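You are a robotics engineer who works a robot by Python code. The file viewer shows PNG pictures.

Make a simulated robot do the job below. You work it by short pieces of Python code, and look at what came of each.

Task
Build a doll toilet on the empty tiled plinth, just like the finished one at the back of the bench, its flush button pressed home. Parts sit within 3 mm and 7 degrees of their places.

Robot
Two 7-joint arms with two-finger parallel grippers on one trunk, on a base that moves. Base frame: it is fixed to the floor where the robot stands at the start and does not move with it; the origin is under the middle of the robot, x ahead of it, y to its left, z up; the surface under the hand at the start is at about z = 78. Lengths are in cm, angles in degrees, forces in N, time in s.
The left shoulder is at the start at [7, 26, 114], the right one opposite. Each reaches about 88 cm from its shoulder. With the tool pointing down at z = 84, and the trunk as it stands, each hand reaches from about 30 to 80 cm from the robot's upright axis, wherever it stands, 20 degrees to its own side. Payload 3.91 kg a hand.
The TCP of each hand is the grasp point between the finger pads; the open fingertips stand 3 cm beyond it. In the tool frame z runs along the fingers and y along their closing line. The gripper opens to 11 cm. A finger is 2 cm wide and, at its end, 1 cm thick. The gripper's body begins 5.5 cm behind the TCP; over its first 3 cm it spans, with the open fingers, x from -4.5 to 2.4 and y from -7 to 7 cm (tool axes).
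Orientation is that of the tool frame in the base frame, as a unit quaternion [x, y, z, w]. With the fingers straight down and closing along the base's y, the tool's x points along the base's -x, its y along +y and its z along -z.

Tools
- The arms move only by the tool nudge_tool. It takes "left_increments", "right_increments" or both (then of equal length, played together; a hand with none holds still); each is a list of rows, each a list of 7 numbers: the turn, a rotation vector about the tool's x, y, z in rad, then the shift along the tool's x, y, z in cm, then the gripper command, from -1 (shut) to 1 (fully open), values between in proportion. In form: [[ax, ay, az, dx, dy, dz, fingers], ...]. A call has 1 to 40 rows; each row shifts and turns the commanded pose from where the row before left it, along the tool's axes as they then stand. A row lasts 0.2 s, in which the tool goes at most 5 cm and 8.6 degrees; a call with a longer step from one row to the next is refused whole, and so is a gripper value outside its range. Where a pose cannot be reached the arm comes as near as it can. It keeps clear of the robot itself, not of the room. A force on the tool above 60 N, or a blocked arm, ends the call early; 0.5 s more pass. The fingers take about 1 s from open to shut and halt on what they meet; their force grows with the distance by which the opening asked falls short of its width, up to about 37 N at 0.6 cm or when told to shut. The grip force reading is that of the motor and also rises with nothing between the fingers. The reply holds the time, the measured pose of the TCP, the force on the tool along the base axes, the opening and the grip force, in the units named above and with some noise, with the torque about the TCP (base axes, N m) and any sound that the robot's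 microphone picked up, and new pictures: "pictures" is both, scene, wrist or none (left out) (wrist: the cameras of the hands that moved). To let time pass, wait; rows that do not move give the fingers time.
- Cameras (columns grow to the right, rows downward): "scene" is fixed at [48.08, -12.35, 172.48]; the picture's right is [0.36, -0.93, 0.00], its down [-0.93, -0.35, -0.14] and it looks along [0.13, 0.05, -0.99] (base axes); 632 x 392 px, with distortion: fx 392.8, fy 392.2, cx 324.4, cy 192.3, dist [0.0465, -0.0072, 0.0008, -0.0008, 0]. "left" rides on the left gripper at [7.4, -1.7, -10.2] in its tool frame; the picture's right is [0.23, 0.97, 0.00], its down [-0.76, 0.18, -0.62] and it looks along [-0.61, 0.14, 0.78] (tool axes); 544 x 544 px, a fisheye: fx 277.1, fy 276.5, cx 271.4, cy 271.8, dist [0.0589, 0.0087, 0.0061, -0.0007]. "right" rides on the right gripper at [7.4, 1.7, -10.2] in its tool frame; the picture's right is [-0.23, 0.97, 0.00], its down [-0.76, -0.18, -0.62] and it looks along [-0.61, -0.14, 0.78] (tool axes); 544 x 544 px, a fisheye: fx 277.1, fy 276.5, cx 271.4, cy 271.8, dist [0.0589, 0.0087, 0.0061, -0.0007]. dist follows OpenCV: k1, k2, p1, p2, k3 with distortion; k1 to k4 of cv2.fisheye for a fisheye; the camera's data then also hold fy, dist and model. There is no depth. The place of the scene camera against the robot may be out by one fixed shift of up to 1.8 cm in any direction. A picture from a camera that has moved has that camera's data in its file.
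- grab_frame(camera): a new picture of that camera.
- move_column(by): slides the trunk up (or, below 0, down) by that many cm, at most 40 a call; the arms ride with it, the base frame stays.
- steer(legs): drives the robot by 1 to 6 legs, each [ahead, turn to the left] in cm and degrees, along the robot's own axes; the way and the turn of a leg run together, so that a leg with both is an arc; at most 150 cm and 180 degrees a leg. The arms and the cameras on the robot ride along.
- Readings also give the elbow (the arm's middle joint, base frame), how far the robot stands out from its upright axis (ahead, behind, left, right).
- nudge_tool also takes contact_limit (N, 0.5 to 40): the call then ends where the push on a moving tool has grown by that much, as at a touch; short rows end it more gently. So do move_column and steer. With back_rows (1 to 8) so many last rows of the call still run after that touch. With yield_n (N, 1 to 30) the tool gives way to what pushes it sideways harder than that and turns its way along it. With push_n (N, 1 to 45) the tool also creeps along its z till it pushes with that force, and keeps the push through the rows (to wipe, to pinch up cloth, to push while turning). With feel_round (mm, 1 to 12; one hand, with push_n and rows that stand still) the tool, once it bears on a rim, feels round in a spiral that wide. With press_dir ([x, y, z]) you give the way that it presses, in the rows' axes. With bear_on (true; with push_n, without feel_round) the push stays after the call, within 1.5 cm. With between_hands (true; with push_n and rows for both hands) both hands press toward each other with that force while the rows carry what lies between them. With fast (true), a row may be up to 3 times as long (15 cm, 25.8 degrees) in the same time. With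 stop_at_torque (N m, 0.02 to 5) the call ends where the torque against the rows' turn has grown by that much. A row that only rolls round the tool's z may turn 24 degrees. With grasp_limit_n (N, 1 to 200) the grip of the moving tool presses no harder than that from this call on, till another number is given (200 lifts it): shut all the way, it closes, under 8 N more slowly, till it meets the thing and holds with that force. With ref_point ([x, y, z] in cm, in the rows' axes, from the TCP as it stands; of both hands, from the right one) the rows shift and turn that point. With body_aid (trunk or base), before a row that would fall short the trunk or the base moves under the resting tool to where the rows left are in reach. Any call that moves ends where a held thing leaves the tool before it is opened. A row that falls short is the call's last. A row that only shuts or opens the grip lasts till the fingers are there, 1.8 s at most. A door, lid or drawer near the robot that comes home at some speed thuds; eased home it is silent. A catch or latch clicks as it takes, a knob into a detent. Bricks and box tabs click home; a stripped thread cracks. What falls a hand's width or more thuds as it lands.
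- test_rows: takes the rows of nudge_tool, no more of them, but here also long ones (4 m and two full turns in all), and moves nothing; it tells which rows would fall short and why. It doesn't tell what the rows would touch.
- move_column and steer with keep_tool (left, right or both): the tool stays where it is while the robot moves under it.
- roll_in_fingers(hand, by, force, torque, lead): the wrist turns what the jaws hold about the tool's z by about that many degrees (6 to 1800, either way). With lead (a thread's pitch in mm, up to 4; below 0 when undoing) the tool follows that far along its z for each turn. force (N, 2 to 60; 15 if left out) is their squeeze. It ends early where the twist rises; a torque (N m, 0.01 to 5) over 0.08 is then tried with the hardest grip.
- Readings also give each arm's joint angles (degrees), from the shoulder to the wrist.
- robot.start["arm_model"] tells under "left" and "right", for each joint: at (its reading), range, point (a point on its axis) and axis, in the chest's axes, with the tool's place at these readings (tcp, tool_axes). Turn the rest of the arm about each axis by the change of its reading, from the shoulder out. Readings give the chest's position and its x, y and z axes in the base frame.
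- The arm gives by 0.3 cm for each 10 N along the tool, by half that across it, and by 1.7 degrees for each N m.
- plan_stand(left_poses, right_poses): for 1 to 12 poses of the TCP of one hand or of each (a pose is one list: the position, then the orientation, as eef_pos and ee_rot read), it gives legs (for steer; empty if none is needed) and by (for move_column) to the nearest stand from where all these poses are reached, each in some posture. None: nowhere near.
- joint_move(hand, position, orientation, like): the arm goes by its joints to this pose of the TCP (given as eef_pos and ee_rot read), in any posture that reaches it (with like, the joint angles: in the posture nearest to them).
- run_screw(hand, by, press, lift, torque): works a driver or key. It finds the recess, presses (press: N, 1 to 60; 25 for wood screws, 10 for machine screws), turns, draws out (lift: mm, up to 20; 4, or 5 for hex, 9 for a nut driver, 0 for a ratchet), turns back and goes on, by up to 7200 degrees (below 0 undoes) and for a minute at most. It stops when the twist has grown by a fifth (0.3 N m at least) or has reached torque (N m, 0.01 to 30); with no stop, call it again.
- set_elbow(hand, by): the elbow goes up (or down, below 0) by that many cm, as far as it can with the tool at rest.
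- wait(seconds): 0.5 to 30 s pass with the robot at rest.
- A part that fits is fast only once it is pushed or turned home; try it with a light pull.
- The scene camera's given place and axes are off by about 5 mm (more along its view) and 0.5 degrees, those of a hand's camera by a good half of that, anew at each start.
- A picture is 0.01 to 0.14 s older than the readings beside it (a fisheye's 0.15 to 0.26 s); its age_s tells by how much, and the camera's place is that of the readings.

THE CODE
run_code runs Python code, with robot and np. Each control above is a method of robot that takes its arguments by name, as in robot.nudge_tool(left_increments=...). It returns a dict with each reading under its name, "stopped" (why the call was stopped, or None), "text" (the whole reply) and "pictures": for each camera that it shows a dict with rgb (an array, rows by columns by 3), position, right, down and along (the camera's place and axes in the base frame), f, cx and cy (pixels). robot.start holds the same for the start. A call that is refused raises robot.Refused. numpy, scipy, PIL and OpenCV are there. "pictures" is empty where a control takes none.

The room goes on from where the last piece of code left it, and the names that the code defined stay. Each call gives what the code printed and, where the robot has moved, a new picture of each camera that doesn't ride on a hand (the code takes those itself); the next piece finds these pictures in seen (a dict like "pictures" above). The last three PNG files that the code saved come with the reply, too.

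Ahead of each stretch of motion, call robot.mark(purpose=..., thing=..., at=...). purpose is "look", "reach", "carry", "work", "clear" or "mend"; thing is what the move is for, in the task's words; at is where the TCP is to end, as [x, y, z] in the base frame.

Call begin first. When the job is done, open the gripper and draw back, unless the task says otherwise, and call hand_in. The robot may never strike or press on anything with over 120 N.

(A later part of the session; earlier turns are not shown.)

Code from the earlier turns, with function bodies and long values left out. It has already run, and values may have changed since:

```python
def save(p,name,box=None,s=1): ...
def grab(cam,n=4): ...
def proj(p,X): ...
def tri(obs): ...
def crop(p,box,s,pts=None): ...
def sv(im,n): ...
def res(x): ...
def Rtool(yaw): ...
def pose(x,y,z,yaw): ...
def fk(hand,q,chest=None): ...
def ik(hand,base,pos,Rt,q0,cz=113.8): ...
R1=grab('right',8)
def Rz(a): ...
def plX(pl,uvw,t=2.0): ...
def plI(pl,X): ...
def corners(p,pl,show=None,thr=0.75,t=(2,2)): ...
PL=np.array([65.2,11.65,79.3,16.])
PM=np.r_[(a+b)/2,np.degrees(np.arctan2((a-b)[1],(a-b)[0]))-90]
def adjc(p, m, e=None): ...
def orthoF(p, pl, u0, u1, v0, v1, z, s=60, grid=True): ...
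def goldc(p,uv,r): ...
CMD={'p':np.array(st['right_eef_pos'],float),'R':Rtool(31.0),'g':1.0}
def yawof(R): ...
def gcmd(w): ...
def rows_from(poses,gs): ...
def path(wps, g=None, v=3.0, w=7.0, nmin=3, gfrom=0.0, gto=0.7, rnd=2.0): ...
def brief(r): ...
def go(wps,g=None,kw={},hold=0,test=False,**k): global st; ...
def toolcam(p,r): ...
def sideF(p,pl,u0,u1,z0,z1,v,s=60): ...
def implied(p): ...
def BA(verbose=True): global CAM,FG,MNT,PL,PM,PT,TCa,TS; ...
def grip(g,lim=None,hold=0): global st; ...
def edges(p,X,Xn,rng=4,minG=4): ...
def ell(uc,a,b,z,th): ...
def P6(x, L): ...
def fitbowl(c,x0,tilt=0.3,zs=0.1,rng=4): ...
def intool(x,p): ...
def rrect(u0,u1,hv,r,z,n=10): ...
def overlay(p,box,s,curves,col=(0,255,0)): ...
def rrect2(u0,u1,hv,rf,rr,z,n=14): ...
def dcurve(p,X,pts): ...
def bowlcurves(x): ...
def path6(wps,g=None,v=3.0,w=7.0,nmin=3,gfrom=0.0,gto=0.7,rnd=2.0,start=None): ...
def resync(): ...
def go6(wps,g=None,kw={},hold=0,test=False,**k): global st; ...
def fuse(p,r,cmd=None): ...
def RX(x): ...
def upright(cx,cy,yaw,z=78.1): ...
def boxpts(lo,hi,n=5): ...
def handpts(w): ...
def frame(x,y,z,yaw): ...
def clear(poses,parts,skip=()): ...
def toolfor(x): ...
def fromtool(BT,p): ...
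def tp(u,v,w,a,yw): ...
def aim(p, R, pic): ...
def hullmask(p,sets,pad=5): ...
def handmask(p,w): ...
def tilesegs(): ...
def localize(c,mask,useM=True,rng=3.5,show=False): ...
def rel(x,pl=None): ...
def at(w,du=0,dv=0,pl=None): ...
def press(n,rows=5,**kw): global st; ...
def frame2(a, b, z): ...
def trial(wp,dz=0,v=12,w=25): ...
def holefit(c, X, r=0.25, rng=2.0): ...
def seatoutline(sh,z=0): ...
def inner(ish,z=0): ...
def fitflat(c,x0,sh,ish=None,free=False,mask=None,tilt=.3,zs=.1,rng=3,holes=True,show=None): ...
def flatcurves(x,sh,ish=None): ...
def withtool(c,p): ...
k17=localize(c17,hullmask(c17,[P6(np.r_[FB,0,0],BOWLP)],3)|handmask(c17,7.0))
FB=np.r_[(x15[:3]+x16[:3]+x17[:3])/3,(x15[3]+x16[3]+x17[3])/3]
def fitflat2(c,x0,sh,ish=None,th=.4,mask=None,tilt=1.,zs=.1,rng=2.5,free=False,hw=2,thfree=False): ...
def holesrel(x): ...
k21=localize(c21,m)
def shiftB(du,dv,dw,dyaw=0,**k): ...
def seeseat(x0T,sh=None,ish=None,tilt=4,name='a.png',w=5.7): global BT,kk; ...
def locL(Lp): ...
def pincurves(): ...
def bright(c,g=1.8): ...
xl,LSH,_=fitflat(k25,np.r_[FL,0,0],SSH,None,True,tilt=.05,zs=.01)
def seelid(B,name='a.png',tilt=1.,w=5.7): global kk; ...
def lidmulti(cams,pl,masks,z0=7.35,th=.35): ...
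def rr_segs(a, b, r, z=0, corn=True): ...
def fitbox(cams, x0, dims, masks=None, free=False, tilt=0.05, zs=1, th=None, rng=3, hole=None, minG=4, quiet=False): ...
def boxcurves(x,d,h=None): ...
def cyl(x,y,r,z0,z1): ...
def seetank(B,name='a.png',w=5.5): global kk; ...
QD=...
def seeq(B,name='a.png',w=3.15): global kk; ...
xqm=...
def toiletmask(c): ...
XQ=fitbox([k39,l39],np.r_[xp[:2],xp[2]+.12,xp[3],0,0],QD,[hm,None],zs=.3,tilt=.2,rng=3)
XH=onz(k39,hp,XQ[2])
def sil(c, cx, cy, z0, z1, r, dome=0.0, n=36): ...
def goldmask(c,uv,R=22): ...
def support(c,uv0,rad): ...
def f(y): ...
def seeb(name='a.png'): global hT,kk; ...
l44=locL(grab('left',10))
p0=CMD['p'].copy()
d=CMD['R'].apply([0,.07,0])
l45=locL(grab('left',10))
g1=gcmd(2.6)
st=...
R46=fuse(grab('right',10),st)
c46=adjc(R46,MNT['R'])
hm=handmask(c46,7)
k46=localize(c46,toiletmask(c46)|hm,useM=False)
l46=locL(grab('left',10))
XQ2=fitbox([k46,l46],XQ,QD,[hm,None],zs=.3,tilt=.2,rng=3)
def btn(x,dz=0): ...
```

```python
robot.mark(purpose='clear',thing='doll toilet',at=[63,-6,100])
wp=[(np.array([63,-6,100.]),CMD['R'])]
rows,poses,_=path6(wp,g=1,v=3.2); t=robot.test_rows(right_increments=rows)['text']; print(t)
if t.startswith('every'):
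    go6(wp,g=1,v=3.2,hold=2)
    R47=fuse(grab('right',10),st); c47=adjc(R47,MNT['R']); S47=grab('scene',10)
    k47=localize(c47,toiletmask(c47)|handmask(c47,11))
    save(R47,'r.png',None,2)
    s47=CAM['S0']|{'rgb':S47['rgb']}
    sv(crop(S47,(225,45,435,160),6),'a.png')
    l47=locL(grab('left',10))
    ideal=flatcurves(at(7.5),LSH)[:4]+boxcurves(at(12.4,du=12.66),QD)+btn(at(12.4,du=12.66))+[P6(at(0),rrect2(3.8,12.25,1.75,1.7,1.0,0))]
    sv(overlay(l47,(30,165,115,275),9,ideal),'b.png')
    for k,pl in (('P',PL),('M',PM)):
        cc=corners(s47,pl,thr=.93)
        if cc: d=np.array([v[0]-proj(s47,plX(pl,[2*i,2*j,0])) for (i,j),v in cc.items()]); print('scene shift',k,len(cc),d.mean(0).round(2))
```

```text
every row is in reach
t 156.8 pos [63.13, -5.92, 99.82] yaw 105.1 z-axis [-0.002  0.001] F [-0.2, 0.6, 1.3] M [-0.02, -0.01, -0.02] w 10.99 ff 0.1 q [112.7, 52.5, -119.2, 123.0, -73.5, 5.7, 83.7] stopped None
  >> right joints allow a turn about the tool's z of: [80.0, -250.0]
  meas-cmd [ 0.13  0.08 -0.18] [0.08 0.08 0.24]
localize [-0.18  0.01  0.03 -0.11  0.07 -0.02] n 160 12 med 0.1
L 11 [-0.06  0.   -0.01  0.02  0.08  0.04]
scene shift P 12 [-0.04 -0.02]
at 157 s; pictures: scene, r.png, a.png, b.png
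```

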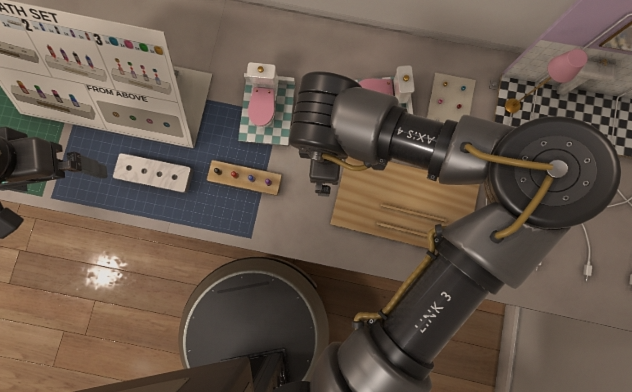

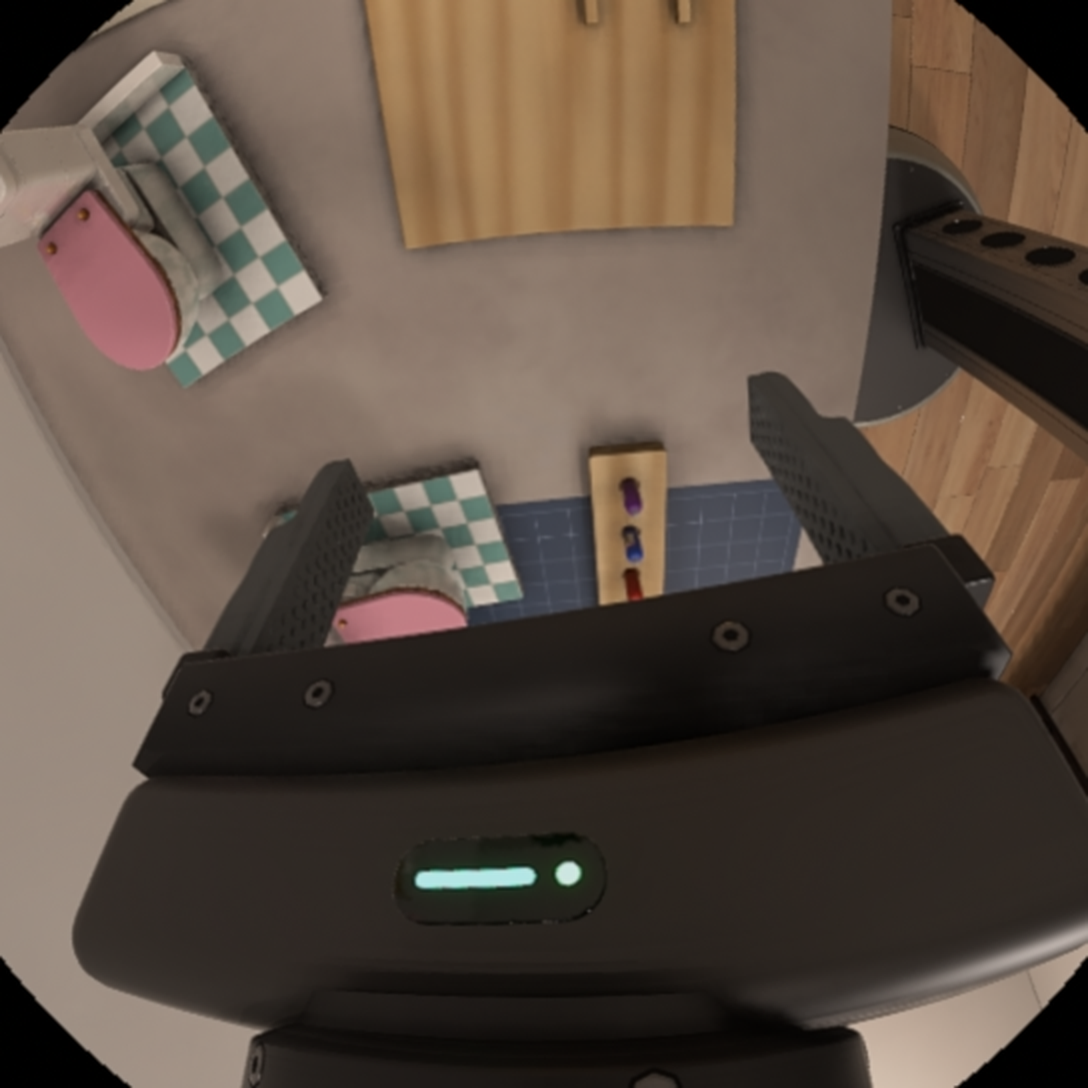

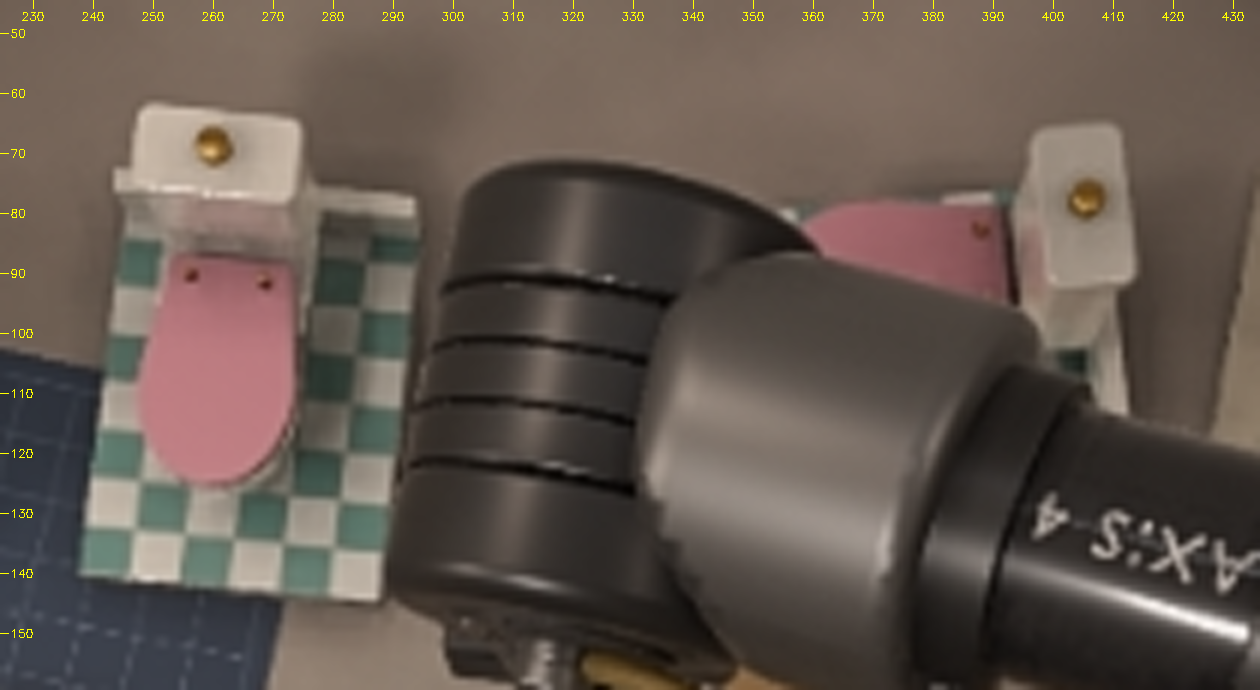

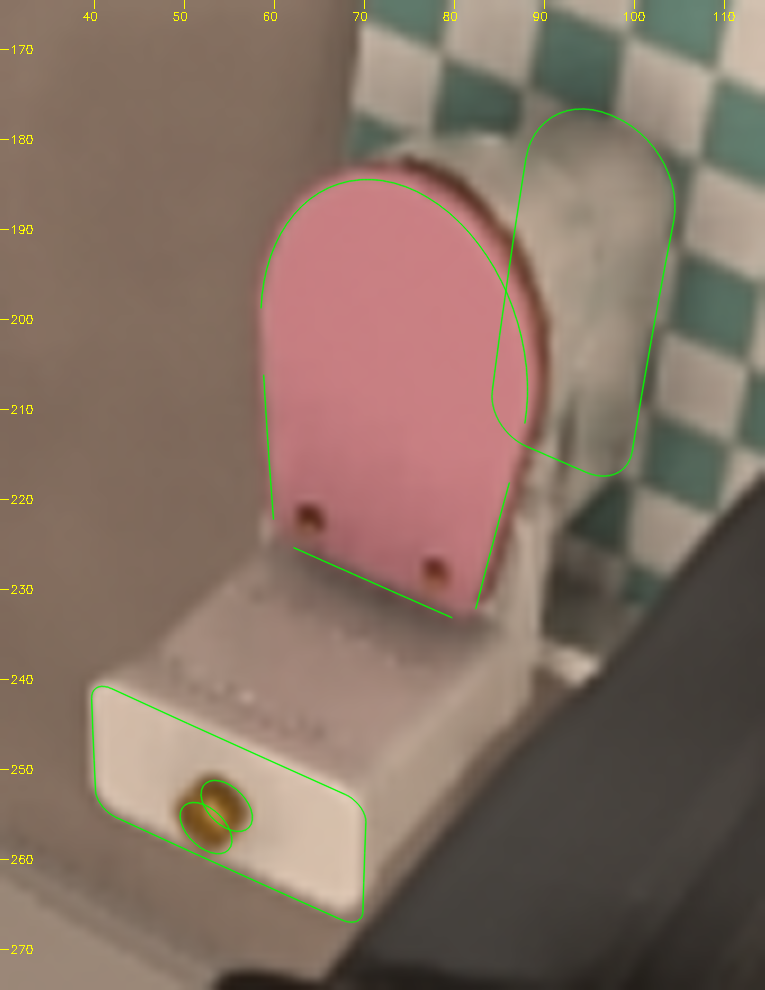

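```python
X,e=tri([(s47,goldc(s47,(260,68.7),4.5)),(l47,goldc(l47,(53,254.7),6)),(k46,goldc(k46,(273.7,196.5),12))]); print('my button',plI(PL,X).round(2),e)
X,e=tri([(s47,goldc(s47,(405.5,77.5),4.5)),(CAM['R1'],goldc(R1,(108.2,275.2),7)),(k17,goldc(k17,(4,316.5),6) if False else np.array([3.7,316.6])),(k21,np.array([9.6,379.6]))]); print('model button',plI(PM,X).round(2),e)
```

```text
my button [12.65 -0.1  12.75] [array([-0. ,  0.2]), array([-0. ,  0.1]), array([-0.3, -0. ])]
model button [12.73  0.05 12.76] [array([ 0., -0.]), array([0., 0.]), array([-0.3, -0.2]), array([0.2, 0.1])]
at 157 s; pictures: none, as the robot has not moved
```

Request:
hand_in()

```text
Handed in.
```

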